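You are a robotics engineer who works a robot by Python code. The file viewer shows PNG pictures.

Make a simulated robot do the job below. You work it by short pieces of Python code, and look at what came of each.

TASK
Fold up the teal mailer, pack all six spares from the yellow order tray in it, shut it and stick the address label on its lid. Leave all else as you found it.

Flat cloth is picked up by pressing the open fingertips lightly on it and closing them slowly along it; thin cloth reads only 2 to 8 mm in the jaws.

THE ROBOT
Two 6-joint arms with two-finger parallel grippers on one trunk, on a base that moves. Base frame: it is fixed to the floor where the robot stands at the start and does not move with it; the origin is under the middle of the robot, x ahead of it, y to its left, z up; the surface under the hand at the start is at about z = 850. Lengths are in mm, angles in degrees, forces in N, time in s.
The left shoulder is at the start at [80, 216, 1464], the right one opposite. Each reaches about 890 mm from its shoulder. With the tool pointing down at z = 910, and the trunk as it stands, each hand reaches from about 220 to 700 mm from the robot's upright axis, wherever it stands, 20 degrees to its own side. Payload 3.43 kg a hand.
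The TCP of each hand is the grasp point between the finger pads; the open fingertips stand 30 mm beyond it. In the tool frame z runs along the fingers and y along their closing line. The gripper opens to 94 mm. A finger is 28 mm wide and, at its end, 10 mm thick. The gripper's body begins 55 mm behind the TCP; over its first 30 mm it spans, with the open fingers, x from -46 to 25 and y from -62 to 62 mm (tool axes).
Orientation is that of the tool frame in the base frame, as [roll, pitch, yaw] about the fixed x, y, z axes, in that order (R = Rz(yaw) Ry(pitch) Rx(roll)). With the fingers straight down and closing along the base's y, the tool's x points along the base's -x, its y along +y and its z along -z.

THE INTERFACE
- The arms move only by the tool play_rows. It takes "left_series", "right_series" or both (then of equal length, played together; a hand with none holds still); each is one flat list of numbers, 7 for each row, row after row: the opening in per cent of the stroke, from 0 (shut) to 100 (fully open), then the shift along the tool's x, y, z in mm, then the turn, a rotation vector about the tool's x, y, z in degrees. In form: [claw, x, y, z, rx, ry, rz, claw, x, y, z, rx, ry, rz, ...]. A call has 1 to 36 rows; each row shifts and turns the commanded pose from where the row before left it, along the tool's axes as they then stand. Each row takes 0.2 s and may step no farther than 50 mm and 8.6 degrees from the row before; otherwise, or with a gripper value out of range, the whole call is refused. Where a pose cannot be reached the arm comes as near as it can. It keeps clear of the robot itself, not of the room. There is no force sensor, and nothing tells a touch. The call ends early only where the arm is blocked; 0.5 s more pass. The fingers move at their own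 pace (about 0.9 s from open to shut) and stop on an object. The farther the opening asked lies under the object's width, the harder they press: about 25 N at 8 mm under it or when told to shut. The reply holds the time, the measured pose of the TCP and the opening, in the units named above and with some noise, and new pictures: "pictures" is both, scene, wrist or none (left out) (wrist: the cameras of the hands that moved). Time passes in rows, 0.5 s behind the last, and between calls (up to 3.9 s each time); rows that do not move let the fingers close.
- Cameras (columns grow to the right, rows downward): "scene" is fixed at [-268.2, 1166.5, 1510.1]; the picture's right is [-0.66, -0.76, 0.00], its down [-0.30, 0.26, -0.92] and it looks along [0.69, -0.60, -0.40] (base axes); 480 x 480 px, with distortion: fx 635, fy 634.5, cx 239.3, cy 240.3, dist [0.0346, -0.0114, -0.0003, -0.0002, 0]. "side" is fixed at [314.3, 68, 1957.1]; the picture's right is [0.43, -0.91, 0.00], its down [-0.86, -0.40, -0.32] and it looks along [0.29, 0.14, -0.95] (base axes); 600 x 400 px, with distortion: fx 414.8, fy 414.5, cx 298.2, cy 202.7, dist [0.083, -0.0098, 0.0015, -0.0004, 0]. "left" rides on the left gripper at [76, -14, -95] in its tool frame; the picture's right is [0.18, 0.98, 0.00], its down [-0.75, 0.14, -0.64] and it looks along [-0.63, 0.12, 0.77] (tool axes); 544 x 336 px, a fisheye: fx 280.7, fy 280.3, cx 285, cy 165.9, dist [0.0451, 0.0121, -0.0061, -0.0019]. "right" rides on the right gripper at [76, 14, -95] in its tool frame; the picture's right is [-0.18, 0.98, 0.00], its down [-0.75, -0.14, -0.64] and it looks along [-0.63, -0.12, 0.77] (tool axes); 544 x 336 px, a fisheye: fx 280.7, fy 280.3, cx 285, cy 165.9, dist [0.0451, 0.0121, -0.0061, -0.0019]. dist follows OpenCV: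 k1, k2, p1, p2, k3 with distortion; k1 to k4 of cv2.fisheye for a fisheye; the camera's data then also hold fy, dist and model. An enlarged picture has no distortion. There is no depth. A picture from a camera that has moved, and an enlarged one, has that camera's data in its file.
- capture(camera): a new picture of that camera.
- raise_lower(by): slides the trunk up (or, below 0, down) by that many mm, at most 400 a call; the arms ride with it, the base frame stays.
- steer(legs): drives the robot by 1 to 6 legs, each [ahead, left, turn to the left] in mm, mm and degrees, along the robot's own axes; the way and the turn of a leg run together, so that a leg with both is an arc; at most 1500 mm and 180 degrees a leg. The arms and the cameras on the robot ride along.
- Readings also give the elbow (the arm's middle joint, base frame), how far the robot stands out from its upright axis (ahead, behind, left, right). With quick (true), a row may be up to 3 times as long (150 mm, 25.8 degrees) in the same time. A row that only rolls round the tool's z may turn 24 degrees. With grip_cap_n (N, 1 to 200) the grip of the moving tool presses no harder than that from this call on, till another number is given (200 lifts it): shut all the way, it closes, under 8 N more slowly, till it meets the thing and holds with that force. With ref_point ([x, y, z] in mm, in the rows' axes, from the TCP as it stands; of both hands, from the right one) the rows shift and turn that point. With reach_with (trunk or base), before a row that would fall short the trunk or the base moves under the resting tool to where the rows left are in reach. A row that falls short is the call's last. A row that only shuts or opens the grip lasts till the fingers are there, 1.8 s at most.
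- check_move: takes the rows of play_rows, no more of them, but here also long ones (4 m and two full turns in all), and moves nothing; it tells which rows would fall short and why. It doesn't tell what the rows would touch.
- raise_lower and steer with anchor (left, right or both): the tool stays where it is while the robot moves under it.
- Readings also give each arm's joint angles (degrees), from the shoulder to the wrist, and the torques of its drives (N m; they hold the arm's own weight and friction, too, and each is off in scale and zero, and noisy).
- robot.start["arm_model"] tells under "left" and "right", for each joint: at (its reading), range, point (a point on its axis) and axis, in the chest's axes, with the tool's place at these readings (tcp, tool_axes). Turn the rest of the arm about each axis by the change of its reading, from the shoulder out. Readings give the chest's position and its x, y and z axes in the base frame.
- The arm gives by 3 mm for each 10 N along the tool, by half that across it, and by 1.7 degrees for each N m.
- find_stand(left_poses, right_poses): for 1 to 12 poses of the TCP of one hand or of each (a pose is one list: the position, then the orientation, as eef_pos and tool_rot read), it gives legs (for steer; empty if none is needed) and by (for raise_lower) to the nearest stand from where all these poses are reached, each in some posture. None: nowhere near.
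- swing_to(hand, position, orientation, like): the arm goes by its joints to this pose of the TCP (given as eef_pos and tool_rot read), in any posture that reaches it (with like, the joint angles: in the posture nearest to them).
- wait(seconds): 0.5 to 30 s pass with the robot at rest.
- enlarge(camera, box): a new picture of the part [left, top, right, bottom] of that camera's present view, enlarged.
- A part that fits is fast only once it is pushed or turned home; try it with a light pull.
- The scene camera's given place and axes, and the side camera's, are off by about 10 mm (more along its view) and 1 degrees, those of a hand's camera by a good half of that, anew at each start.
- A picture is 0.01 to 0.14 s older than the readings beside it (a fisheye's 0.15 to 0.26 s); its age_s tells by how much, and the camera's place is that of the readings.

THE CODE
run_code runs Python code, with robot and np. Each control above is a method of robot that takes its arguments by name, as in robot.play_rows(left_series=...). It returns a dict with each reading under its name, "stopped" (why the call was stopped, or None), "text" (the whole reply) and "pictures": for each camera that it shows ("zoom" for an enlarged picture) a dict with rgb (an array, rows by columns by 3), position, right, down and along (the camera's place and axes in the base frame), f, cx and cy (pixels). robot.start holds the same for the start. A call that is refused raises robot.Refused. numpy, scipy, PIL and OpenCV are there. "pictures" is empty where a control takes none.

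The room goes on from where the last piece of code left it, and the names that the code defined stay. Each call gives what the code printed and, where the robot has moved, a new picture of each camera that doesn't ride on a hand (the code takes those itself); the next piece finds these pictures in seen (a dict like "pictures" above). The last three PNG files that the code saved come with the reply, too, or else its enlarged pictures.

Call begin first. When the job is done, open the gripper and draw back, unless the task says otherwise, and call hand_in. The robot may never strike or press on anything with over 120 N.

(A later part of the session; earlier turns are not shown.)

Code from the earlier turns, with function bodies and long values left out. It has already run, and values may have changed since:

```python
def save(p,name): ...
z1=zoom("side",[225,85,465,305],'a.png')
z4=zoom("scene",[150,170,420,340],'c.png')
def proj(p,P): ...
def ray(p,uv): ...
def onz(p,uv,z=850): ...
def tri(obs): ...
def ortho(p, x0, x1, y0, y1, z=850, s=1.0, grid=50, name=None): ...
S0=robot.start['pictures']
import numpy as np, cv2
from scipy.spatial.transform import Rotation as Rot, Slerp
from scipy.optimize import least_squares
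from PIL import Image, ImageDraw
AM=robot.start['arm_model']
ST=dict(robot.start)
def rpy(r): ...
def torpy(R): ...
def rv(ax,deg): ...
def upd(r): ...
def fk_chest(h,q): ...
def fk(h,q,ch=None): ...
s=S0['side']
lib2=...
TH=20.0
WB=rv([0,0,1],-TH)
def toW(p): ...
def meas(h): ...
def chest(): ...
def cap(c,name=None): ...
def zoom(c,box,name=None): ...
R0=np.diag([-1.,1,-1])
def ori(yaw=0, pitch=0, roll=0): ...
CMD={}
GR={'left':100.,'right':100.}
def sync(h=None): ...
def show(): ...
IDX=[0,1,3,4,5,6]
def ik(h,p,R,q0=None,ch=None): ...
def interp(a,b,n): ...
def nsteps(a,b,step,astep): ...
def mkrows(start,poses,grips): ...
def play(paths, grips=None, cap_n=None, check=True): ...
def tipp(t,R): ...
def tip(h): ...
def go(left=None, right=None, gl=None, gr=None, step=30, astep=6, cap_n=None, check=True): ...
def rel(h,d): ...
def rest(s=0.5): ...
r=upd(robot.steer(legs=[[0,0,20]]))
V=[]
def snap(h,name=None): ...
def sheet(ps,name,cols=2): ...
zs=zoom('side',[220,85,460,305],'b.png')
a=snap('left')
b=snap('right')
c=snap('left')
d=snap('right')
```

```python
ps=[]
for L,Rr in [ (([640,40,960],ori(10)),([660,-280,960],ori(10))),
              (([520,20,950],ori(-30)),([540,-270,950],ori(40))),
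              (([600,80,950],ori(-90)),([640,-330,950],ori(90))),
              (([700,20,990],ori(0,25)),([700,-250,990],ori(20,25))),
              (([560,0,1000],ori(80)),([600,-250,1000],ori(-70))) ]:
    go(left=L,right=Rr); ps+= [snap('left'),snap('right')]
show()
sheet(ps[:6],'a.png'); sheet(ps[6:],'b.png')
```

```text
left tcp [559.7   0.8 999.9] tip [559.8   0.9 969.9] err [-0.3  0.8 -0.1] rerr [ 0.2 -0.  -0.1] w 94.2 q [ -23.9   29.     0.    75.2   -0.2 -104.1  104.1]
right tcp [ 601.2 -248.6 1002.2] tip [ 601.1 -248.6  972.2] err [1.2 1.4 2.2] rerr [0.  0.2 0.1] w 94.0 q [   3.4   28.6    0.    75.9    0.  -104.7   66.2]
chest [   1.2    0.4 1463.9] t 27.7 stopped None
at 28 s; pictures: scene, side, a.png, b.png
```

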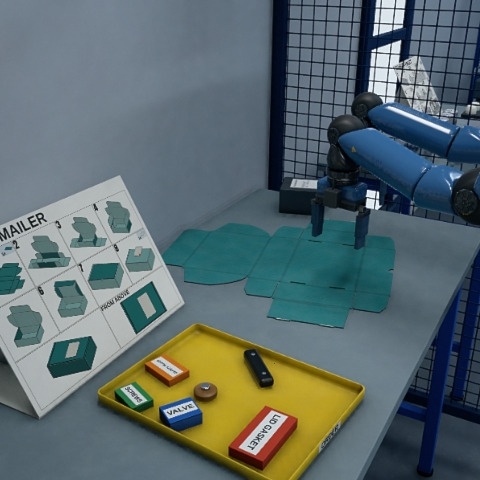

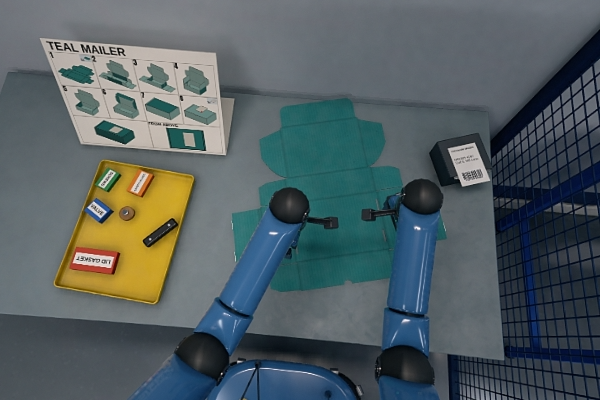

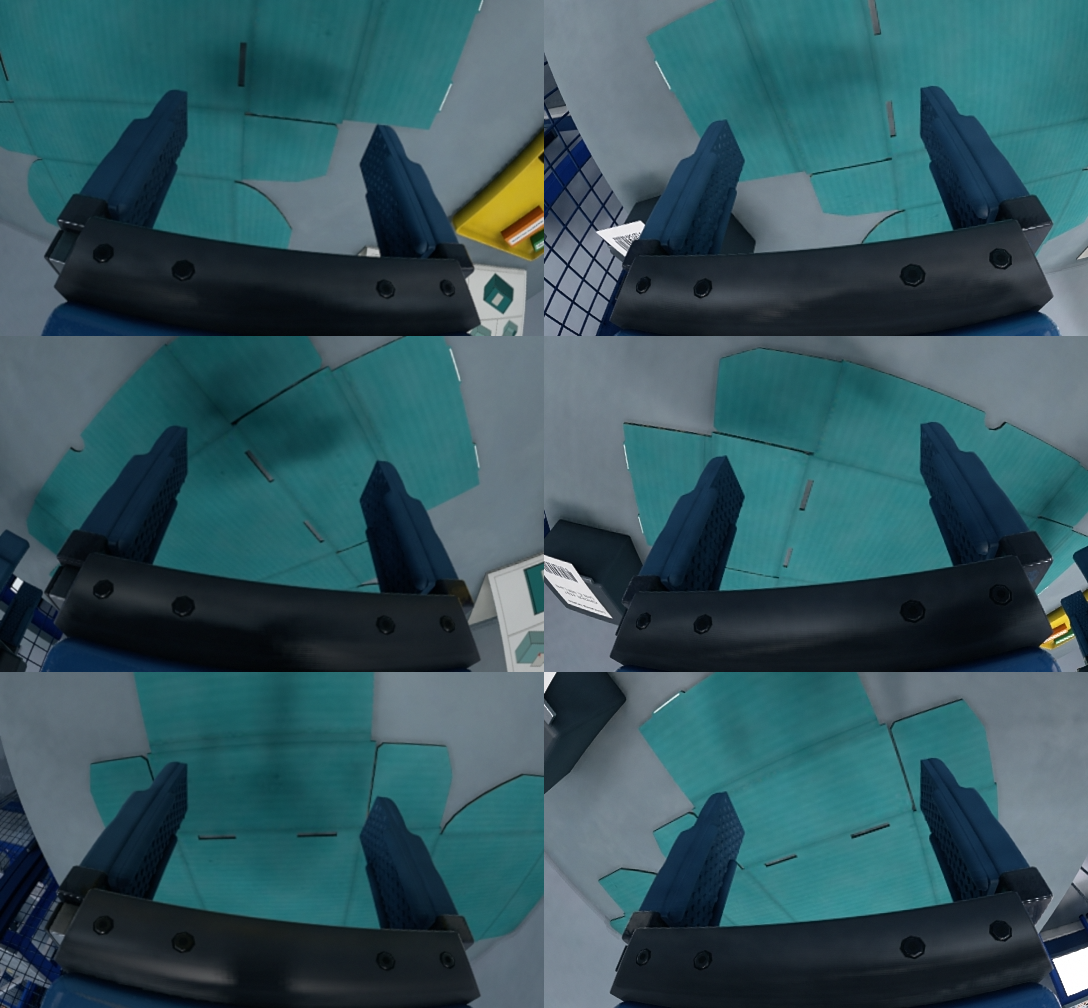

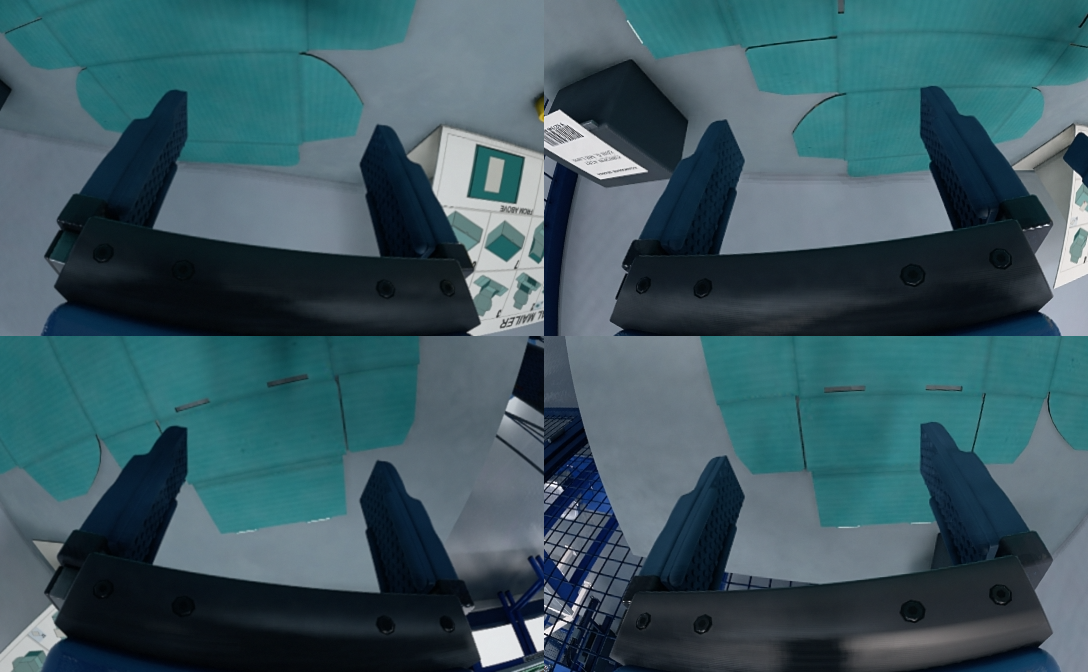

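```python
import pickle
BX=dict(c=np.array([633.,-123.]),th=13.7,z=853.)
def b2w(a,b,z=0,B=None):
    B=B or BX; t=np.radians(B['th']); a=np.asarray(a,float); b=np.asarray(b,float)
    return np.stack([B['c'][0]+a*np.cos(t)-b*np.sin(t),B['c'][1]+a*np.sin(t)+b*np.cos(t),B['z']+z+0*a],-1)
def w2b(P,B=None):
    B=B or BX; t=np.radians(B['th']); P=np.asarray(P,float); x=P[...,0]-B['c'][0]; y=P[...,1]-B['c'][1]
    return np.stack([x*np.cos(t)+y*np.sin(t),-x*np.sin(t)+y*np.cos(t),P[...,2]-B['z']],-1)
def orthob(p,a0,a1,b0,b1,z=0,s=2.0,grid=20,name=None,gain=1.0):
    xs=np.arange(a1,a0,-1/s); ys=np.arange(b1,b0,-1/s); X,Y=np.meshgrid(xs,ys,indexing='ij')
    uv=proj(p,b2w(X,Y,z)).astype(np.float32)
    im=cv2.remap(p['rgb'],uv[...,0],uv[...,1],cv2.INTER_CUBIC)
    I=Image.fromarray(np.clip(im*gain,0,255).astype(np.uint8)); D=ImageDraw.Draw(I,'RGBA')
    if grid:
        for x in np.arange(np.ceil(a0/grid)*grid,a1,grid):
            D.line([(0,(a1-x)*s),(I.size[0],(a1-x)*s)],fill=(255,255,0,45)); D.text((2,(a1-x)*s),str(int(x)),fill=(255,255,0,255))
        for y in np.arange(np.ceil(b0/grid)*grid,b1,grid):
            D.line([((b1-y)*s,0),((b1-y)*s,I.size[1])],fill=(255,255,0,45)); D.text(((b1-y)*s+2,2),str(int(y)),fill=(255,255,0,255))
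    if name: I.save(name)
    return I
orthob(zs,-180,420,-310,310,s=1.7,name='a.png',gain=1.5)
orthob(V[4],-60,260,60,320,s=3.2,name='b.png',gain=1.3)
orthob(V[6],-180,100,-20,320,s=3.0,name='c.png',gain=1.3)
```

```text
at 28 s; pictures: a.png, b.png, c.png
```

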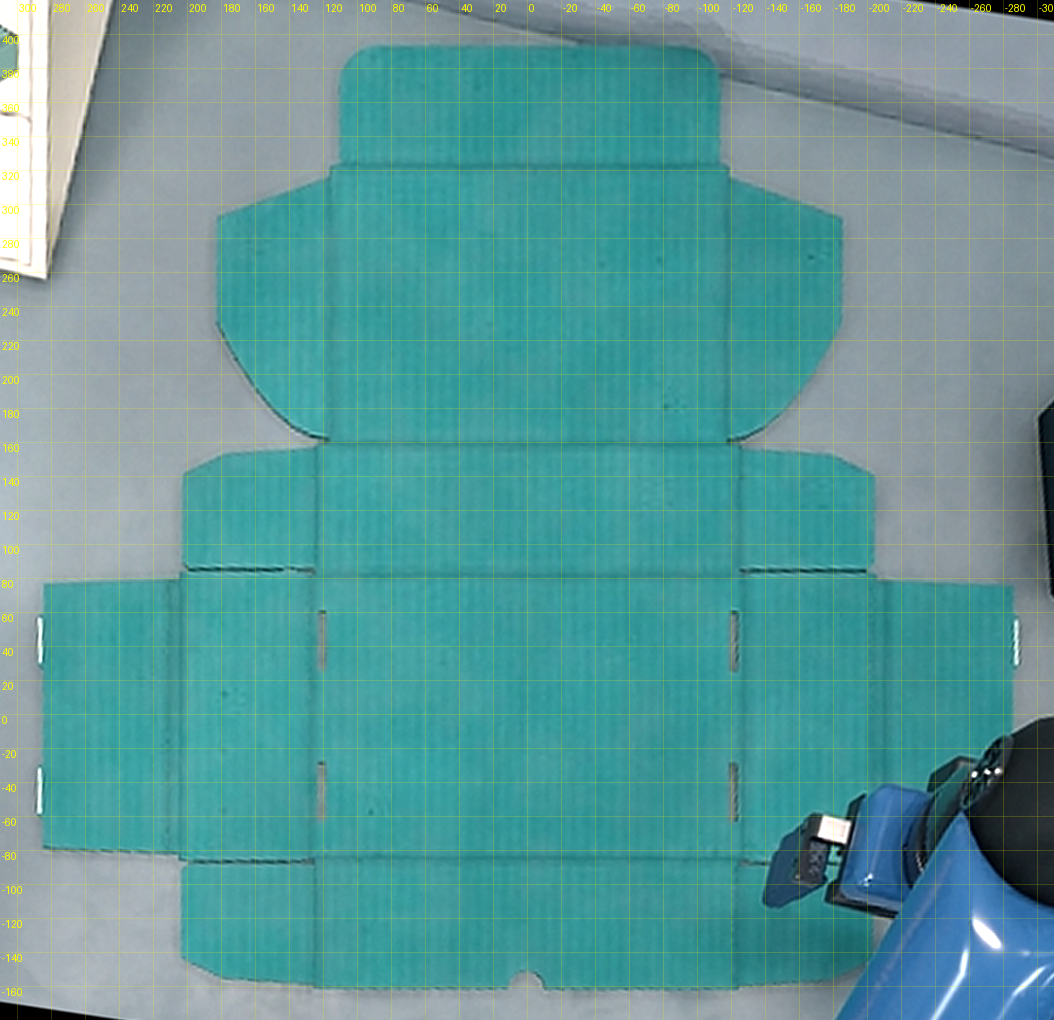

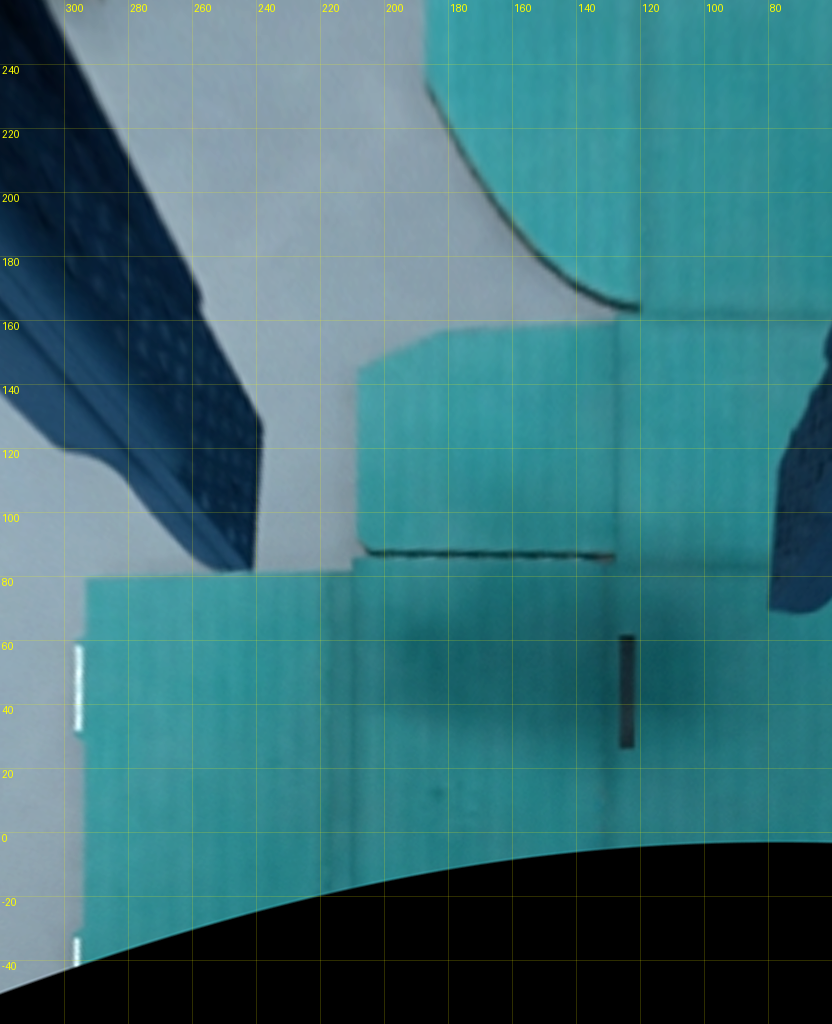

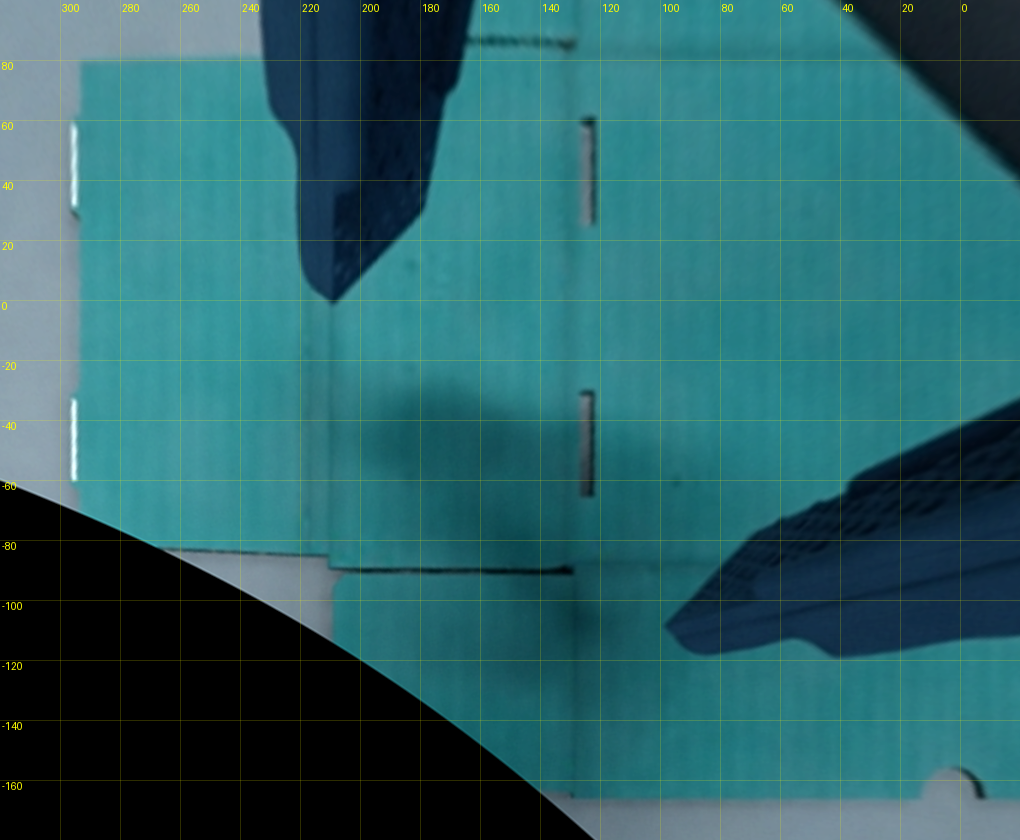

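```python
CAL={k:np.zeros(6) for k in('left','right','side','scene')}
def corr(p,c=None):
    c=CAL[p['cam']] if c is None else c
    A=np.array([p['right'],p['down'],p['along']],float).T
    A2=A@Rot.from_rotvec(np.radians(c[3:])).as_matrix()
    q=dict(p); q['position']=np.array(p['position'])+A@c[:3]; q['right'],q['down'],q['along']=A2.T
    return q
def teal(p):
    im=p['rgb'].astype(np.float32); R_,G_,B_=im[...,0],im[...,1],im[...,2]
    return (G_-R_)/(G_+R_+10), (B_-G_)/(B_+G_+10), G_
# gripper masks
GM={}
for h in('left','right'):
    st=np.stack([p['rgb'].astype(float) for p in V if p['cam']==h]); m=(st[...,1].max(0)<85)
    m=cv2.morphologyEx(m.astype(np.uint8),cv2.MORPH_OPEN,np.ones((3,3))); m[235:]=1
    GM[h]=cv2.dilate(m,np.ones((13,13)))
PN=dict(fa=163.,eb=206.,sb=289.,sa=80.5,wb=185.,ta=397.,tb=113.,s0=120.,s1=124.5,s2=27.,s3=62.,ea=158.)
def segs(P):
    S=[]
    for s in(1,-1):
        S+=[((-P['fa'],s*16),(-P['fa'],s*120),(-1,0)),((-140,s*P['eb']),(-95,s*P['eb']),(0,s)),((95,s*P['eb']),(140,s*P['eb']),(0,s)),
            ((-22,s*P['sb']),(22,s*P['sb']),(0,s)),((65,s*P['sb']),(75,s*P['sb']),(0,s)),((-75,s*P['sb']),(-65,s*P['sb']),(0,s)),
            ((P['sa']+1,s*222),(P['sa']-1,s*282),(1,0)),((-P['sa']-1,s*222),(-P['sa']+1,s*282),(-1,0)),
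            ((240,s*P['wb']),(288,s*P['wb']),(0,s)),((P['ta'],0),(P['ta'],s*90),(1,0)),((335,s*P['tb']),(375,s*P['tb']),(0,s)),
            ((P['ea']+1,s*140),(P['ea']-1,s*175),(1,0)),((-P['ea']-1,s*140),(-P['ea']+1,s*175),(-1,0))]
        for t in(1,-1):
            S+=[((t*32,s*P['s0']),(t*57,s*P['s0']),(0,s)),((t*32,s*P['s1']),(t*57,s*P['s1']),(0,-s))]
    pts=[];nr=[]
    for a,b,n in S:
        for u in np.linspace(0,1,5): pts.append(np.array(a)*(1-u)+np.array(b)*u); nr.append(n)
    return np.array(pts,float),np.array(nr,float)
from scipy.ndimage import map_coordinates
def findedges(p,pts,nr,B,rng):
    T,Bl,G_=teal(p); q=corr(p); ts=np.arange(-rng,rng+.01,.25); out=[]
    H,Wd=T.shape
    for i,(x,n) in enumerate(zip(pts,nr)):
        L=x[None]+ts[:,None]*n[None]; W3=b2w(L[:,0],L[:,1],0,B)
        if (W3[0]-q['position'])@q['along']<20: continue
        uv=proj(q,W3)
        if uv.min()<2 or uv[:,0].max()>Wd-3 or uv[:,1].max()>H-3: continue
        if p['cam'] in GM and GM[p['cam']][uv[:,1].astype(int),uv[:,0].astype(int)].any(): continue
        im=p['rgb'].astype(np.float32); D=im[...,1]-im[...,0]
        v=map_coordinates(D,[uv[:,1],uv[:,0]],order=1); bl=map_coordinates(Bl,[uv[:,1],uv[:,0]],order=1)
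        if bl.max()>0.16: continue
        g=-np.gradient(np.convolve(np.pad(v,3,'edge'),np.ones(7)/7,'valid')); k=g.argmax()
        if k<2 or k>len(ts)-3 or v[:k].max()-v[k:].min()<18: continue
        w=np.clip(g-0.5*g[k],0,None)*(np.abs(ts-ts[k])<3); kk=(w*np.arange(len(ts))).sum()/w.sum()
        out.append((i,np.array([np.interp(kk,np.arange(len(ts)),uv[:,0]),np.interp(kk,np.arange(len(ts)),uv[:,1])])))
    return out
zs['cam']='side'; z4w=toW(z4); z4w['cam']='scene'; z1w=toW(z1); z1w['cam']='side'
views=V+[zs,z1w,z4w]
names=list(PN); cams=['left','right','side','scene']
def unpack(x):
    B=dict(c=x[:2],th=x[2],z=x[3]); P=dict(zip(names,x[4:4+len(names)])); C={c:x[4+len(names)+6*i:10+len(names)+6*i] for i,c in enumerate(cams)}
    return B,P,C
x=np.r_[BX['c'],BX['th'],BX['z'],[PN[k] for k in names],np.zeros(24)]; x00=x.copy()
for it,rng in enumerate([14,10,6,4,3]):
    B,P,C=unpack(x); CAL.update(C); pts,nr=segs(P); obs=[]
    for p in views:
        e=findedges(p,pts,nr,B,rng)
        if not e: continue
        A=np.array([p['right'],p['down'],p['along']]); dirs=np.array([A@ray(p,uv)[1] for i,uv in e])
        obs.append((p,np.array([i for i,uv in e]),dirs))
    def res(x,split=False):
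        B,P,C=unpack(x); pts,nr=segs(P); R_=[]
        for p,idx,dirs in obs:
            q=corr(p,C[p['cam']]); v=dirs@np.array([q['right'],q['down'],q['along']]); o=q['position']
            X=o+v*((B['z']-o[2])/v[:,2])[:,None]; d=((w2b(X,B)[:,:2]-pts[idx])*nr[idx]).sum(1)
            wgt=np.clip(250/np.linalg.norm(X-o,axis=1),0.4,1)
            R_.append(d*wgt)
        if split: return R_
        pri=[C[c]/np.r_[[5 if c in('left','right') else 12]*3,[.6 if c in('left','right') else 1]*3] for c in cams]
        return np.concatenate(R_+pri+[(x[4:4+len(names)]-x00[4:4+len(names)])/10])
    x=least_squares(res,x,loss='soft_l1',f_scale=0.7).x
    B,P,C=unpack(x); print(it,B,[round(float(np.median(np.abs(r))),2) for r in res(x,True)])
CAL.update(C); BX=B; print({k:round(v,1) for k,v in P.items()}); print(C); print([len(o[1]) for o in obs])
```

```text
0 {'c': array([ 629.3, -117.6]), 'th': np.float64(13.646846125655278), 'z': np.float64(852.5281489476359)} [0.49, 0.7, 0.13, 0.58, 0.83, 0.13, 0.43, 0.4, 0.4, 0.17, 0.55, 0.87, 0.15, 0.36, 0.05, 0.05, 0.15]
1 {'c': array([ 629.3, -117.6]), 'th': np.float64(13.613828101549991), 'z': np.float64(852.0577679213031)} [0.53, 0.62, 0.16, 0.49, 0.74, 0.12, 0.43, 0.44, 0.35, 0.16, 0.65, 0.79, 0.16, 0.25, 0.06, 0.06, 0.11]
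2 {'c': array([ 629.3, -117.6]), 'th': np.float64(13.609053273300766), 'z': np.float64(852.1834529083327)} [0.54, 0.64, 0.16, 0.51, 0.75, 0.12, 0.43, 0.45, 0.35, 0.18, 0.68, 0.73, 0.15, 0.28, 0.06, 0.05, 0.1]
3 {'c': array([ 629.3, -117.6]), 'th': np.float64(13.609156415799067), 'z': np.float64(852.2739371771355)} [0.52, 0.64, 0.16, 0.51, 0.73, 0.1, 0.43, 0.43, 0.36, 0.18, 0.58, 0.71, 0.16, 0.29, 0.06, 0.05, 0.09]
4 {'c': array([ 629.3, -117.6]), 'th': np.float64(13.60410236649594), 'z': np.float64(852.356926931299)} [0.49, 0.6, 0.16, 0.51, 0.64, 0.1, 0.42, 0.43, 0.36, 0.16, 0.46, 0.58, 0.14, 0.27, 0.06, 0.05, 0.07]
{'fa': np.float64(161.3), 'eb': np.float64(204.9), 'sb': np.float64(287.2), 'sa': np.float64(79.8), 'wb': np.float64(185.0), 'ta': np.float64(396.7), 'tb': np.float64(112.3), 's0': np.float64(119.3), 's1': np.float64(124.2), 's2': np.float64(27.0), 's3': np.float64(62.0), 'ea': np.float64(157.1)}
{'left': array([ 4.6, -1.4,  3.7,  0.1, -0.5, -0.4]), 'right': array([ 2.5, -3.7,  6.1, -0.8,  0.4, -0.2]), 'side': array([-2.6, -2.2, -8.4, -0.2, -0.2, -0. ]), 'scene': array([ -2.7,  -2.4, -16.3,  -0.3,   0.3,  -0.3])}
[71, 62, 51, 62, 47, 42, 58, 60, 47, 55, 42, 53, 67, 55, 156, 133, 138]
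at 28 s; pictures: none, as the robot has not moved
```

```python
def cap(c,name=None):
    r=robot.capture(camera=c); p=toW(r['pictures'][c]); p['cam']=c; p=corr(p)
    if name: save(p,name)
    return p
def zoom(c,box,name=None):
    r=robot.enlarge(camera=c,box=[int(b) for b in box]); p=toW(r['pictures']['zoom']); p['cam']=c
    # the correction is a rigid one of the real camera, so apply it in the axes of the plain picture
    p=corr(p)
    if name: save(p,name)
    return p
pickle.dump(dict(CAL=CAL,BX=BX,P=P),open('cal.pkl','wb'))
BX0=dict(BX)
L=b2w(-20,105); Rr=b2w(-20,-105); print(L,Rr)
go(left=([590,20,1000],ori(0)),right=([620,-250,1000],ori(0)),gl=0,gr=0)
go(left=tipp(L+[0,0,15],ori(13.6)),right=tipp(Rr+[0,0,15],ori(13.6))); show()
for dz in [6,3,2,1,0,-1,-2]:
    go(left=tipp(L+[0,0,dz],ori(13.6)),right=tipp(Rr+[0,0,dz],ori(13.6)))
    print(dz,[(meas(h)[0]-CMD[h][0]) for h in('left','right')],np.array(ST['left_joint torques']),np.array(ST['right_joint torques']))
show()
zoom('scene',[260,150,400,290],'a.png')
```

```text
[585.2 -20.2 852.4] [ 634.6 -224.3  852.4]
left tcp [587.6 -18.9 898.7] tip [587.6 -18.8 868.7] err [2.4 1.3 1.3] rerr [ 0.1 -0.1  0. ] w 0.0 q [-24.6  38.2   0.   40.6  -0.1 -78.9  38.4]
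right tcp [ 633.5 -224.3  898.6] tip [ 633.4 -224.4  868.6] err [-1.1  0.   1.2] rerr [-0.2  0.3  0.3] w 0.0 q [  0.5  37.5   0.   42.1  -0.1 -79.9 -14.7]
chest [   0.9    0.5 1463.9] t 32.3 stopped None
6 [array([1.7, 1.8, 2. ]), array([-0.6, -0.1,  1.1])] [ 0.2 21.6  0.5  8.9 -0.1 -0.1  0.1] [ 0.4 16.2  0.7  6.   0.1 -0.1 -0.1]
3 [array([2. , 0.8, 0.5]), array([-0.9, -0.7,  1.7])] [ 0.1 21.8  0.3  8.8 -0.1 -0.1  0.1] [-0.2 16.5  1.2  5.9  0.1 -0.  -0.1]
2 [array([3. , 1.7, 0.6]), array([-0.4,  0.4,  0.6])] [-0.  22.4  0.1  8.9 -0.  -0.1  0.1] [-0.1 17.2  0.6  5.6  0.1 -0.1 -0.1]
1 [array([3.1, 0.2, 1. ]), array([-1.1,  0. ,  0.2])] [ 0.1 22.7  0.4  8.9 -0.1 -0.1  0. ] [ 0.3 17.   1.2  5.2  0.1 -0.  -0.2]
0 [array([ 1.4, -0.2,  1.3]), array([-1. , -0.7,  1.2])] [ 0.8 21.7  0.5  8.4 -0.1 -0.1  0. ] [-0.1 17.1  0.8  5.6  0.1 -0.1 -0.1]
-1 [array([ 1.7, -0.6,  1.8]), array([-1.6,  1.4,  2. ])] [-0.  21.1  0.3  7.  -0.   0.   0.1] [ 0.3 16.9  0.8  4.8  0.  -0.2 -0.1]
-2 [array([ 1.7, -0.6,  2.8]), array([-1.7,  1.3,  2.9])] [ 0.1 20.1  0.3  6.4  0.1  0.2  0. ] [-0.1 16.1  1.   4.5  0.1 -0.3 -0.1]
left tcp [586.9 -20.8 883.2] tip [586.9 -20.7 853.2] err [ 1.7 -0.6  2.8] rerr [ 0.1 -0.1 -0.1] w 0.0 q [-24.6  40.7   0.   32.9  -0.1 -73.7  38.4]
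right tcp [ 632.9 -223.   883.3] tip [ 632.8 -223.1  853.3] err [-1.7  1.3  2.9] rerr [-0.2  0.1  0.3] w 0.0 q [  0.6  39.5   0.   35.1  -0.1 -74.8 -14.7]
chest [  -2.1    0.8 1463.8] t 36.6 stopped None
at 37 s; pictures: scene, side, a.png
```

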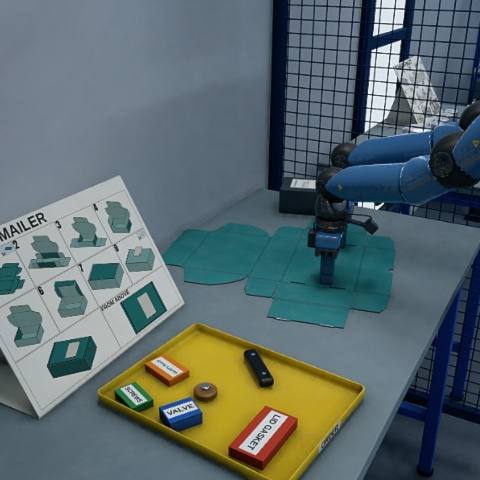

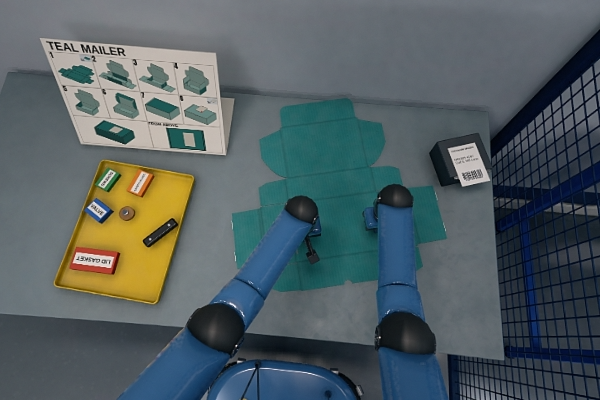

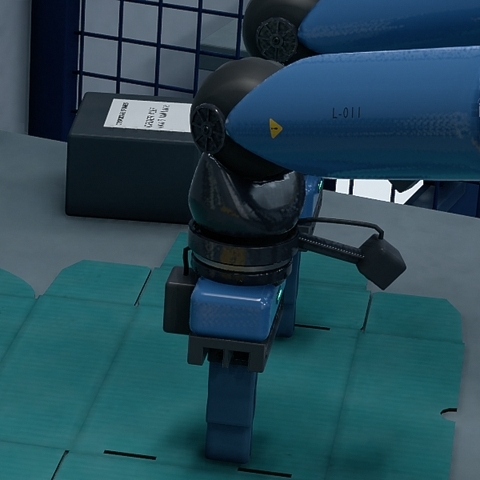

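```python
B1=dict(c=np.array([525.,-50.]),th=0.,z=BX['z'])
def lerpB(A,B,u): return dict(c=A['c']*(1-u)+B['c']*u,th=A['th']*(1-u)+B['th']*u,z=A['z'])
pl_=[];pr_=[]
for u in np.linspace(0,1,19)[1:]:
    B=lerpB(BX,B1,u)
    pl_.append(tipp(b2w(-20,105,-2,B),ori(B['th']))); pr_.append(tipp(b2w(-20,-105,-2,B),ori(B['th'])))
play({'left':pl_,'right':pr_}); show()
go(left=rel('left',[0,0,60]),right=rel('right',[0,0,60]))
def avgmeas(n=4):
    acc={h:[] for h in('left','right')}
    for i in range(n):
        upd(robot.wait(seconds=0.5))
        for h in acc: acc[h].append(meas(h))
    return {h:(np.mean([a[0] for a in v],0),Rot.from_matrix(np.array([a[1] for a in v])).mean().as_matrix(),np.std([a[0] for a in v],0)) for h,v in acc.items()}
def resync(hs=('left','right'),n=5):
    m=avgmeas(n)
    for h in hs:
        print(h,'offset',m[h][0]-CMD[h][0],np.degrees(Rot.from_matrix(m[h][1]@CMD[h][1].T).as_rotvec()),'sd',m[h][2]); CMD[h]=m[h][:2]
resync(n=8)
BX=B1
z=zoom('side',[200,110,460,360]); orthob(z,-220,420,-330,330,s=1.5,name='a.png',gain=1.4)
```

```text
left tcp [505.9  56.8 882.8] tip [506.   56.6 852.8] err [0.9 1.8 2.4] rerr [-0.3 -0.2  0.1] w 0.0 q [-20.1  15.9   0.   74.1   0.2 -89.6  20.6]
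right tcp [ 501.5 -154.5  882.8] tip [ 501.4 -154.6  852.8] err [-3.5  0.5  2.4] rerr [-0.2  0.1  0.2] w 0.0 q [ -8.7  11.7   0.   79.9  -0.2 -91.8   8.2]
chest [  -1.8    0.3 1463.6] t 40.6 stopped None
left offset [ 0.2  3.2 -1.3] [-0.2 -0.1  0.1] sd [0.1 0.  0.1]
right offset [-2.2  0.5  1.2] [-0.2  0.3  0.2] sd [0.  0.  0.1]
at 46 s; pictures: scene, side, a.png
```

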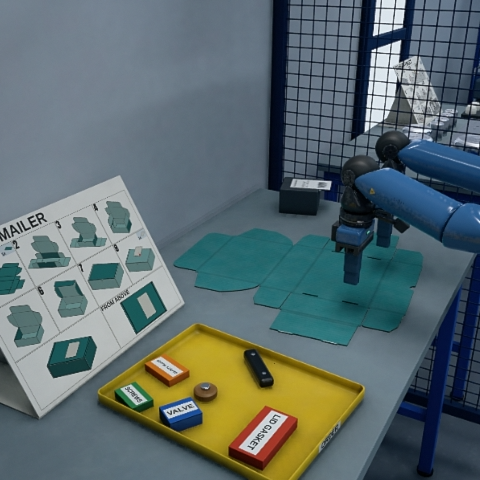

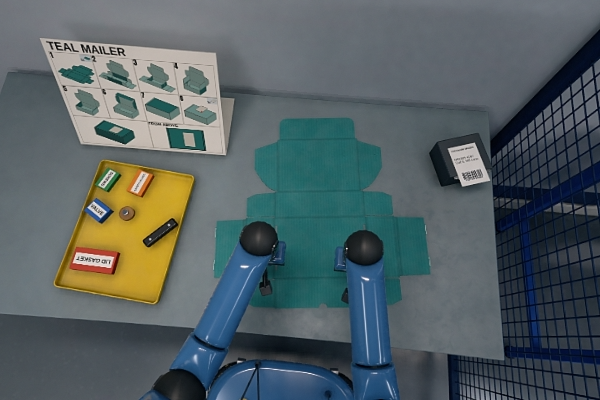

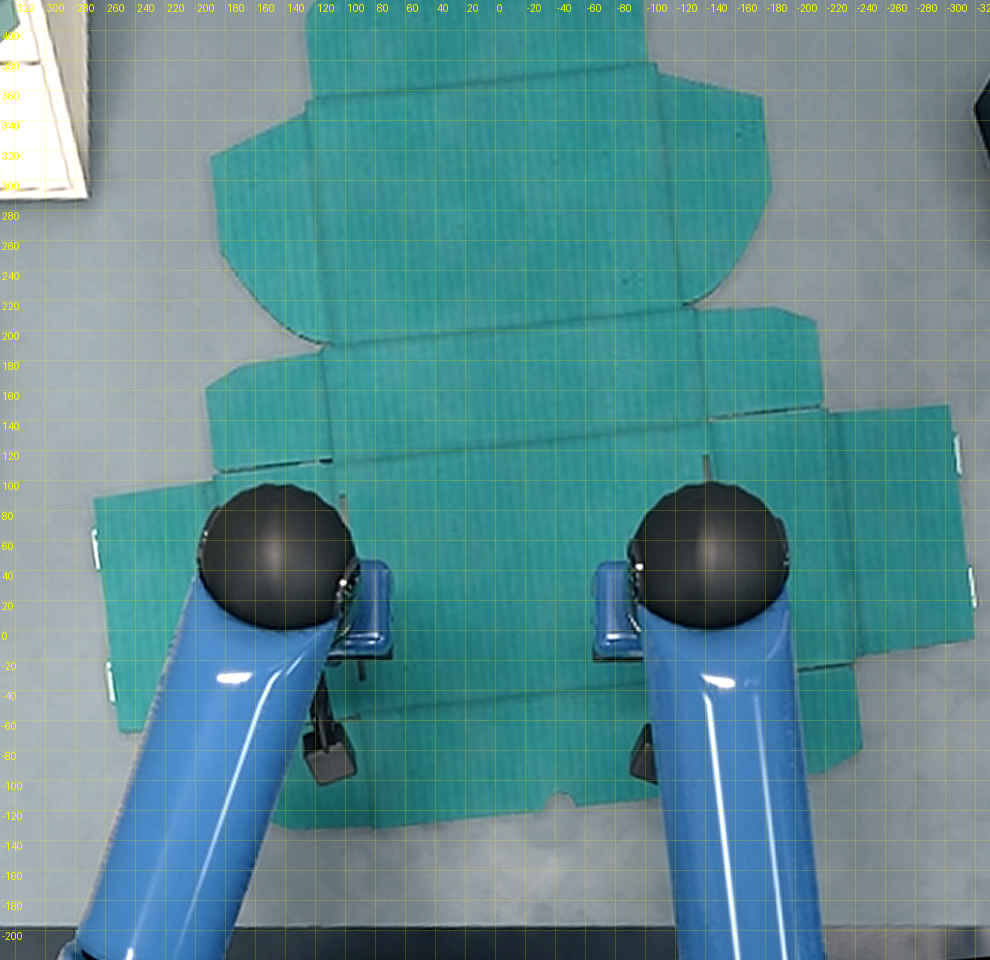

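```python
PB=dict(P)
def findedges2(q,pts,nr,B,rng):
    c0=CAL[q['cam']].copy(); CAL[q['cam']]=np.zeros(6)
    try: return findedges(q,pts,nr,B,rng)
    finally: CAL[q['cam']]=c0
def fitblank(ps,B,sel=None,rngs=(12,6,3)):
    pts,nr=segs(PB)
    if sel is not None:
        k=sel(pts); pts,nr=pts[k],nr[k]
    B=dict(B)
    for rng in rngs:
        X=[];I=[]
        for p in ps:
            for i,uv in findedges2(p,pts,nr,B,rng): X.append(onz(p,uv,B['z'])); I.append(i)
        X=np.array(X)
        def f(x): return ((w2b(X,dict(c=x[:2],th=x[2],z=B['z']))[:,:2]-pts[I])*nr[I]).sum(1)
        s=least_squares(f,np.r_[B['c'],B['th']],loss='soft_l1',f_scale=.5); B['c']=s.x[:2]; B['th']=s.x[2]
    print('fit',B['c'],round(B['th'],2),'n',len(I),'med',round(float(np.median(np.abs(s.fun))),2))
    return B
BX=fitblank([z],dict(c=np.array([565.,-70.]),th=5.6,z=BX['z']))
B1=dict(c=np.array([525.,-50.]),th=0.,z=BX['z'])
go(left=tipp(b2w(30,105,10),ori(BX['th'])),right=tipp(b2w(30,-105,10),ori(BX['th']))); show()
go(left=tipp(b2w(30,105,-3.5),ori(BX['th'])),right=tipp(b2w(30,-105,-3.5),ori(BX['th'])),step=6); show()
pl_=[];pr_=[]
for u in np.linspace(0,1,13)[1:]:
    B=lerpB(BX,B1,u)
    pl_.append(tipp(b2w(30,105,-3.5,B),ori(B['th']))); pr_.append(tipp(b2w(30,-105,-3.5,B),ori(B['th'])))
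play({'left':pl_,'right':pr_}); show()
go(left=rel('left',[0,0,60]),right=rel('right',[0,0,60])); show()
z=zoom('side',[200,110,460,360]); BX=fitblank([z],B1); orthob(z,-220,420,-330,330,s=1.5,name='a.png',gain=1.4)
```

```text
fit [566.4 -75.8] 6.24 n 131 med 0.15
left tcp [585.8  29.8 895.4] tip [586.   29.8 865.4] err [ 1. -2.  3.] rerr [ 0.  -0.3 -0.1] w 0.0 q [-19.9  32.4   0.   50.2  -0.2 -82.5  26.3]
right tcp [ 608.  -176.5  892.9] tip [ 608.1 -176.5  862.9] err [0.4 0.4 0.5] rerr [ 0.  -0.1 -0. ] w 0.0 q [ -4.6  31.3   0.   51.6   0.  -83.   -1.8]
chest [   0.7    0.2 1462.6] t 46.9 stopped None
left tcp [583.9  30.3 883.1] tip [584.1  30.4 853.1] err [-0.9 -1.5  4.2] rerr [ 0.  -0.4 -0.1] w 0.0 q [-19.9  33.6   0.   45.8  -0.2 -79.2  26.3]
right tcp [ 608.8 -174.9  883.2] tip [ 608.9 -174.9  853.2] err [1.2 2.  4.3] rerr [-0.1 -0.2 -0. ] w 0.0 q [ -4.6  32.4   0.   47.8  -0.1 -80.1  -1.8]
chest [  -1.     0.5 1463. ] t 47.9 stopped None
left tcp [556.7  53.4 882.1] tip [556.8  53.4 852.1] err [ 1.7 -1.6  3.2] rerr [ 0.  -0.2  0.2] w 0.0 q [-18.6  25.2   0.   60.   -0.1 -85.   19.1]
right tcp [ 558.4 -155.6  881.8] tip [ 558.5 -155.6  851.8] err [ 3.4 -0.6  2.9] rerr [-0.  -0.2 -0.2] w 0.0 q [ -7.5  21.6   0.   65.6  -0.1 -87.    7.4]
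chest [  -0.8    0.3 1462.8] t 50.7 stopped None
left tcp [555.4  53.  939.7] tip [555.5  53.  909.7] err [ 0.4 -2.   0.8] rerr [ 0.  -0.2  0.2] w 0.0 q [-18.6  23.8   0.   72.8  -0.1 -96.4  19.1]
right tcp [ 556.  -155.9  937.5] tip [ 556.  -155.8  907.5] err [ 1.  -0.9 -1.4] rerr [ 0.2  0.1 -0.2] w 0.0 q [ -7.5  20.2   0.   77.7   0.1 -97.8   7.3]
chest [   1.     0.3 1463.7] t 51.7 stopped None
fit [540.  -58.7] 2.79 n 117 med 0.15
at 52 s; pictures: scene, side, a.png
```

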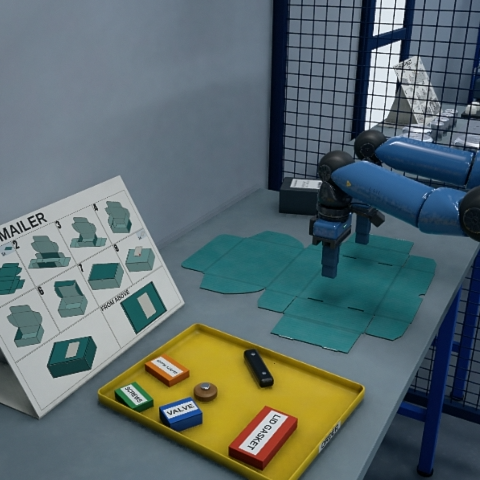

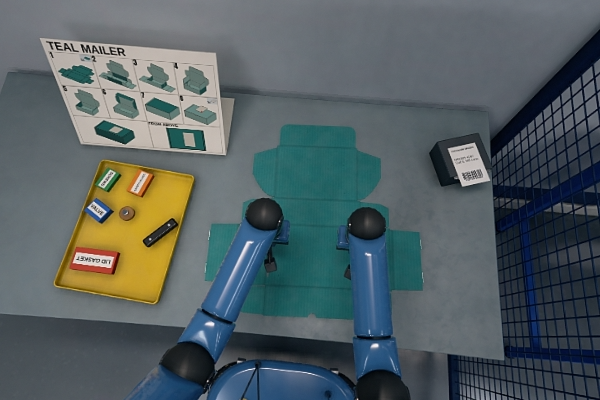

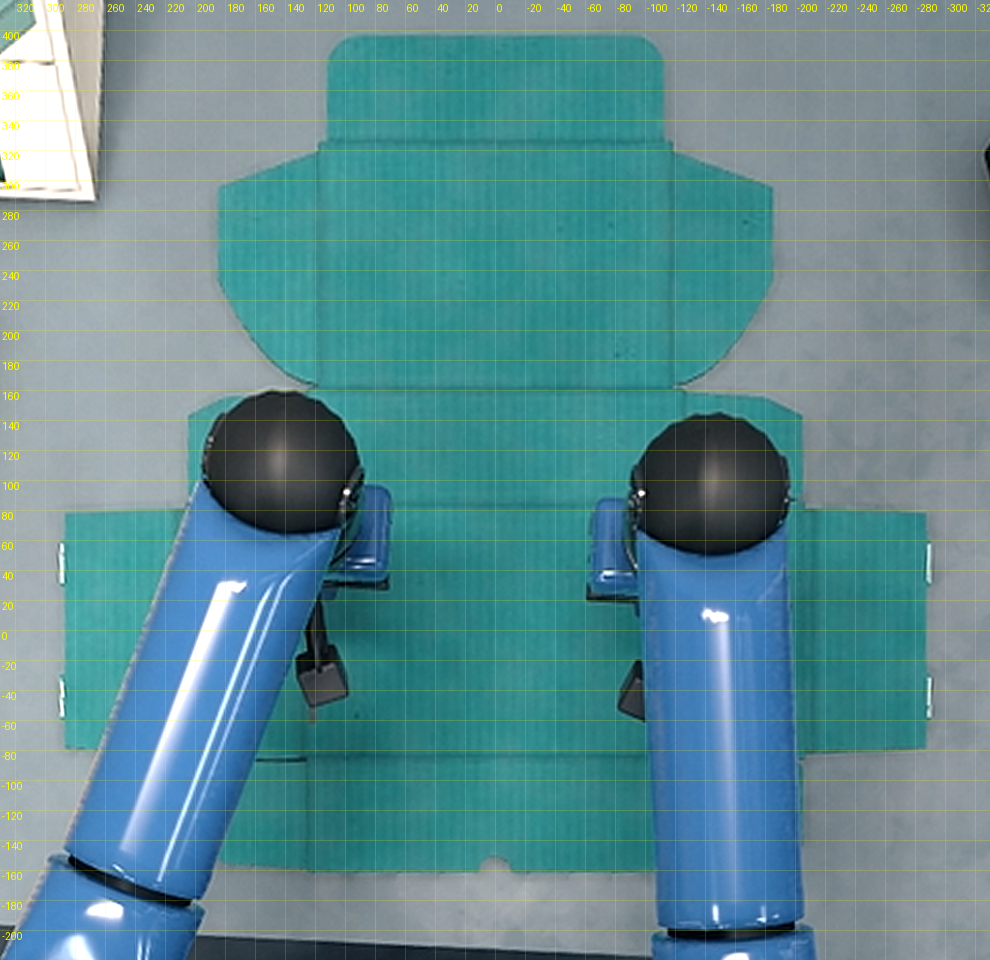

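```python
def handboxes(h,w):
    s=-1 if h=='left' else 1; B=[]
    for t in(1,-1):
        B.append(('tip',np.array([0,t*(w/2+5),15]),np.array([14,5,15])))
        B.append(('fing',np.array([0,t*(w/2+7.5),-27.5]),np.array([15,7.5,27.5])))
    B+=[('rail',np.array([0,0,-64.]),np.array([22,62,9.])),('body',np.array([0,0,-88.]),np.array([25,56,15.])),
        ('pack',np.array([-35,0,-92.]),np.array([11,28,20.])),('flange',np.array([0,0,-135.]),np.array([36,36,32.])),
        ('cam',np.array([88,s*16,-108.]),np.array([22,20,22.])),('stalk',np.array([52,s*9,-120.]),np.array([20,9,14.]))]
    return B
def boxpts(c,e,step=8):
    g=[np.linspace(-e[i],e[i],max(2,int(2*e[i]/step)+1)) for i in range(3)]
    X=np.stack(np.meshgrid(*g,indexing='ij'),-1).reshape(-1,3); k=(np.abs(np.abs(X)-e)<1e-6).any(1); return X[k]+c
def handpts(h,pose,w,parts=None):
    return np.concatenate([boxpts(c,e) for n,c,e in handboxes(h,w) if parts is None or n in parts])@pose[1].T+pose[0]
def segd(X,a,b):
    u=np.clip((X-a)@(b-a)/((b-a)@(b-a)+1e-9),0,1); return np.linalg.norm(X-a-u[:,None]*(b-a),axis=1)
def armcaps(h,q):
    p,R,pts=fk(h,q); return [(pts[1],pts[3],58),(pts[3],pts[4],55),(pts[4],pts[5],40),(pts[5],pts[6],42)]
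def sdhand(X,h,pose,w,q=None):
    Y=(X-pose[0])@pose[1]; d=[]
    for n,c,e in handboxes(h,w):
        D=np.abs(Y-c)-e; d.append(np.linalg.norm(np.maximum(D,0),axis=1)+np.minimum(D.max(1),0))
    if q is not None:
        for a,b,r in armcaps(h,q): d.append(segd(X,a,b)-r)
    return np.min(d,0)
def clear2(PL,PR,wl=0,wr=0,ql=None,qr=None):
    ql,el=ik('left',*PL,ql); qr,er=ik('right',*PR,qr)
    d=min(sdhand(handpts('left',PL,wl),'right',PR,wr,qr).min(),sdhand(handpts('right',PR,wr),'left',PL,wl,ql).min())
    for a,b,r in armcaps('left',ql):
        X=a+np.linspace(0,1,20)[:,None]*(b-a)
        for c,e,s in armcaps('right',qr): d=min(d,segd(X,c,e).min()-r-s)
    return round(float(d),1),round(el,1),round(er,1),ql,qr
def drawbox(D,p,c,e,pose,col):
    C=np.array([[i,j,k] for i in(-1,1) for j in(-1,1) for k in(-1,1)])*e+c; uv=proj(p,C@pose[1].T+pose[0])
    for i in range(8):
        for b in(1,2,4):
            if not i&b: D.line([tuple(uv[i]),tuple(uv[i|b])],fill=col)
def overlay_hand(p,name):
    I=Image.fromarray(p['rgb']); D=ImageDraw.Draw(I)
    for h in('left',):
        for n,c,e in handboxes(h,ST[h+'_grip_width']): drawbox(D,p,c,e,meas(h),(255,255,0))
    I.save(name)
z=zoom('scene',[280,140,420,290]); overlay_hand(z,'a.png')
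print(clear2(CMD['left'],CMD['right']))
```

```text
(86.0, 0.0, 0.0, array([-18.4,  23.8,   0. ,  72.3,  -0. , -96.1,  18.7]), array([ -7.6,  20.2,   0. ,  77.8,   0. , -98. ,   7.3]))
at 52 s; pictures: a.png
```

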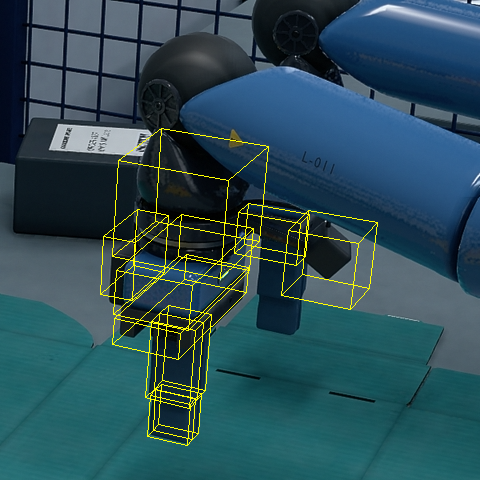

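```python
def bori(yaw=0,pitch=0,roll=0): return ori(yaw+BX['th'],pitch,roll)
def ptpose(P,R,loc): return (np.array(P,float)-R@np.array(loc,float),R)
def mpt(h,loc):
    p,R=meas(h); return w2b(p+R@np.array(loc,float))
def cpt(h,loc):
    p,R=CMD[h]; return w2b(p+R@np.array(loc,float))
def relabel(h):
    CMD[h]=meas(h)
def fine(left=None,right=None,n=2,tol=0.7,**kw):
    go(left=left,right=right,**kw)
    T={h:(w[-1] if isinstance(w,list) else w) for h,w in(('left',left),('right',right)) if w is not None}
    for i in range(n):
        bad={h:T[h] for h in T if np.linalg.norm(meas(h)[0]-T[h][0])>tol}
        if not bad: break
        for h in bad: CMD[h]=meas(h)
        go(**bad)
BX['z']=853.0
Rf=bori(90,0,-8); locf=[0,47,30]
HL=tipp(b2w(5,85,-5),bori(0))
print(clear2(HL,ptpose(b2w(-167,-70,-2),Rf,locf),0,94),clear2(HL,ptpose(b2w(-60,-70,50),Rf,locf),0,94))
go(left=tipp(b2w(5,85,15),bori(0)),right=ptpose(b2w(-168,-70,40),Rf,locf),gr=100)
fine(left=tipp(b2w(5,85,8),bori(0)),right=ptpose(b2w(-168,-70,8),Rf,locf)); show()
go(left=HL,step=6)
for z_ in(1,-1,-2,-3,-4):
    go(right=ptpose(b2w(-168,-70,z_),Rf,locf)); print(z_,mpt('right',locf),np.array(ST['right_joint torques']))
show()
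p=cap('right','a.png'); zoom('right',[300,40,460,200],'b.png')
```

```text
(73.0, 0.0, 0.0, array([-22. ,  24.5,   0. ,  60.3,  -0. , -84.7,  25.2]), array([-14.7,  -5.6,   0. , 100.6,  -1.6, -87.2, -78.4])) (61.1, 0.0, 0.0, array([-22. ,  24.5,   0. ,  60.3,  -0. , -84.7,  25.2]), array([-11.8,  11.4,   0. ,  90. ,  -1.2, -93.5, -81.5]))
left tcp [540.9  22.9 891.3] tip [540.7  22.9 861.3] err [ 0.1 -3.6  0.3] rerr [-0.   0.4  0.5] w 0.0 q [-22.2  24.3   0.   63.1   0.2 -87.6  25.8]
right tcp [ 417.6 -132.8  897. ] tip [ 421.8 -132.7  867.3] err [-0.4  1.9 -0.2] rerr [-0.1 -0.1  0.2] w 93.9 q [-15.   -5.7   0.  102.4  -1.7 -88.8 -78.3]
chest [   0.2   -0.7 1463. ] t 57.4 stopped None
1 [-167.9  -67.5   -0.1] [ 0.7  6.3  1.4  5.8  0.1  0.  -0.2]
-1 [-166.9  -68.3   -1.1] [-0.1  5.8  0.9  6.6  0.1  0.2 -0.1]
-2 [-166.9  -68.4   -1.2] [ 1.   4.7  1.1  5.3 -0.4 -0.  -0.2]
-3 [-166.8  -68.6   -1.3] [-1.1  4.6  1.2  4.7  0.5  0.5 -0. ]
-4 [-166.8  -68.6   -1.4] [-0.4  5.3  0.8  4.8  0.2  0.2 -0.1]
left tcp [540.5  24.  882.3] tip [540.4  24.  852.3] err [-0.4 -2.5  4.3] rerr [0.1 0.1 0.4] w 0.0 q [-22.2  24.8   0.   60.5   0.1 -85.5  25.7]
right tcp [ 419.1 -133.1  887.8] tip [ 423.2 -132.9  858.1] err [1.2 1.6 2.6] rerr [-0.2  0.1  0.1] w 93.8 q [-15.   -5.2   0.  100.3  -1.6 -87.5 -78.3]
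chest [  -1.5   -0.1 1463.9] t 61.2 stopped None
at 61 s; pictures: scene, side, a.png, b.png
```

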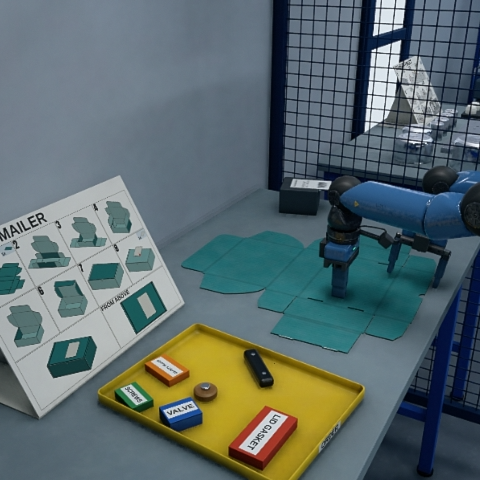

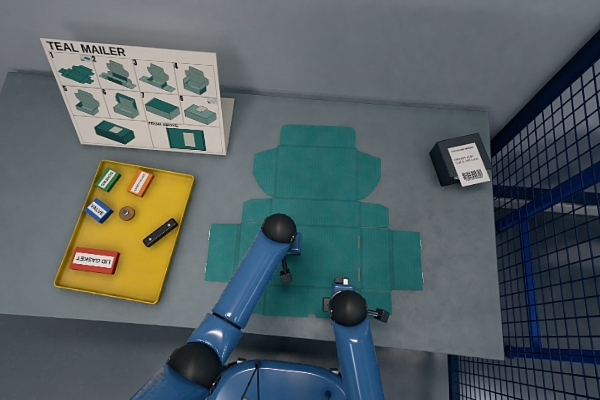

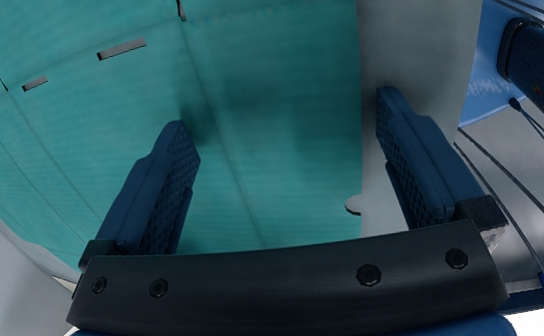

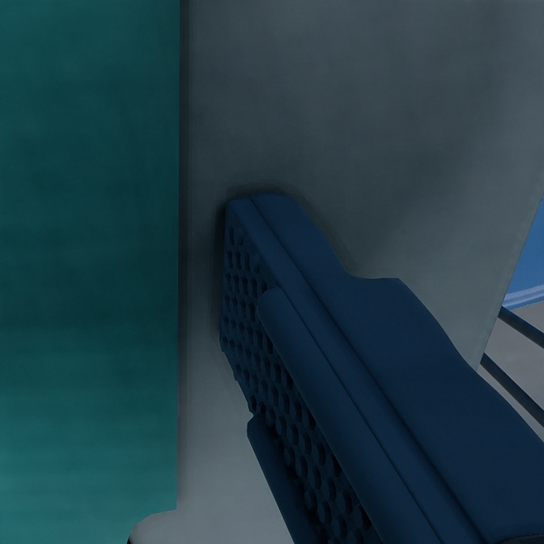

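```python
go(right=ptpose(b2w(-167,-70,-2),Rf,locf))
for a_ in(-163,-161,-159.5,-158):
    go(right=ptpose(b2w(a_,-70,-2),Rf,locf)); print(a_,mpt('right',locf),mpt('left',[0,0,30]),np.array(ST['right_joint torques']))
p1=cap('right')
path=[]
for ph in np.arange(1.5,16,1.5):
    r_=74-ph*0.08; path.append(ptpose(b2w(-84-r_*np.cos(np.radians(ph)),-70,-2+r_*np.sin(np.radians(ph))),Rf,locf))
play({'right':path}); print(mpt('right',locf),cpt('right',locf))
p2=cap('right'); sheet([p1,p2],'a.png'); zoom('scene',[340,220,460,340],'b.png')
```

```text
-163 [-162.6  -69.4   -2.4] [ 4.4 82.5 -0.7] [-0.2  5.4  0.7  6.4 -0.1  0.1 -0.1]
-161 [-161.6  -68.7   -2. ] [ 4.5 82.5 -0.7] [ 1.1  6.3  1.1  5.9 -0.1  0.7 -0.1]
-159.5 [-158.7  -69.1   -2.5] [ 6.3 82.6 -0.1] [-0.   6.5  1.1  7.  -0.   0.7 -0.1]
-158 [-158.7  -69.1   -2.5] [ 6.2 82.8 -0.1] [-0.   8.1  0.7  6.3  0.1  1.2 -0.1]
[-152.7  -67.9   15.9] [-154.3  -70.    16.8]
at 66 s; pictures: scene, side, a.png, b.png
```

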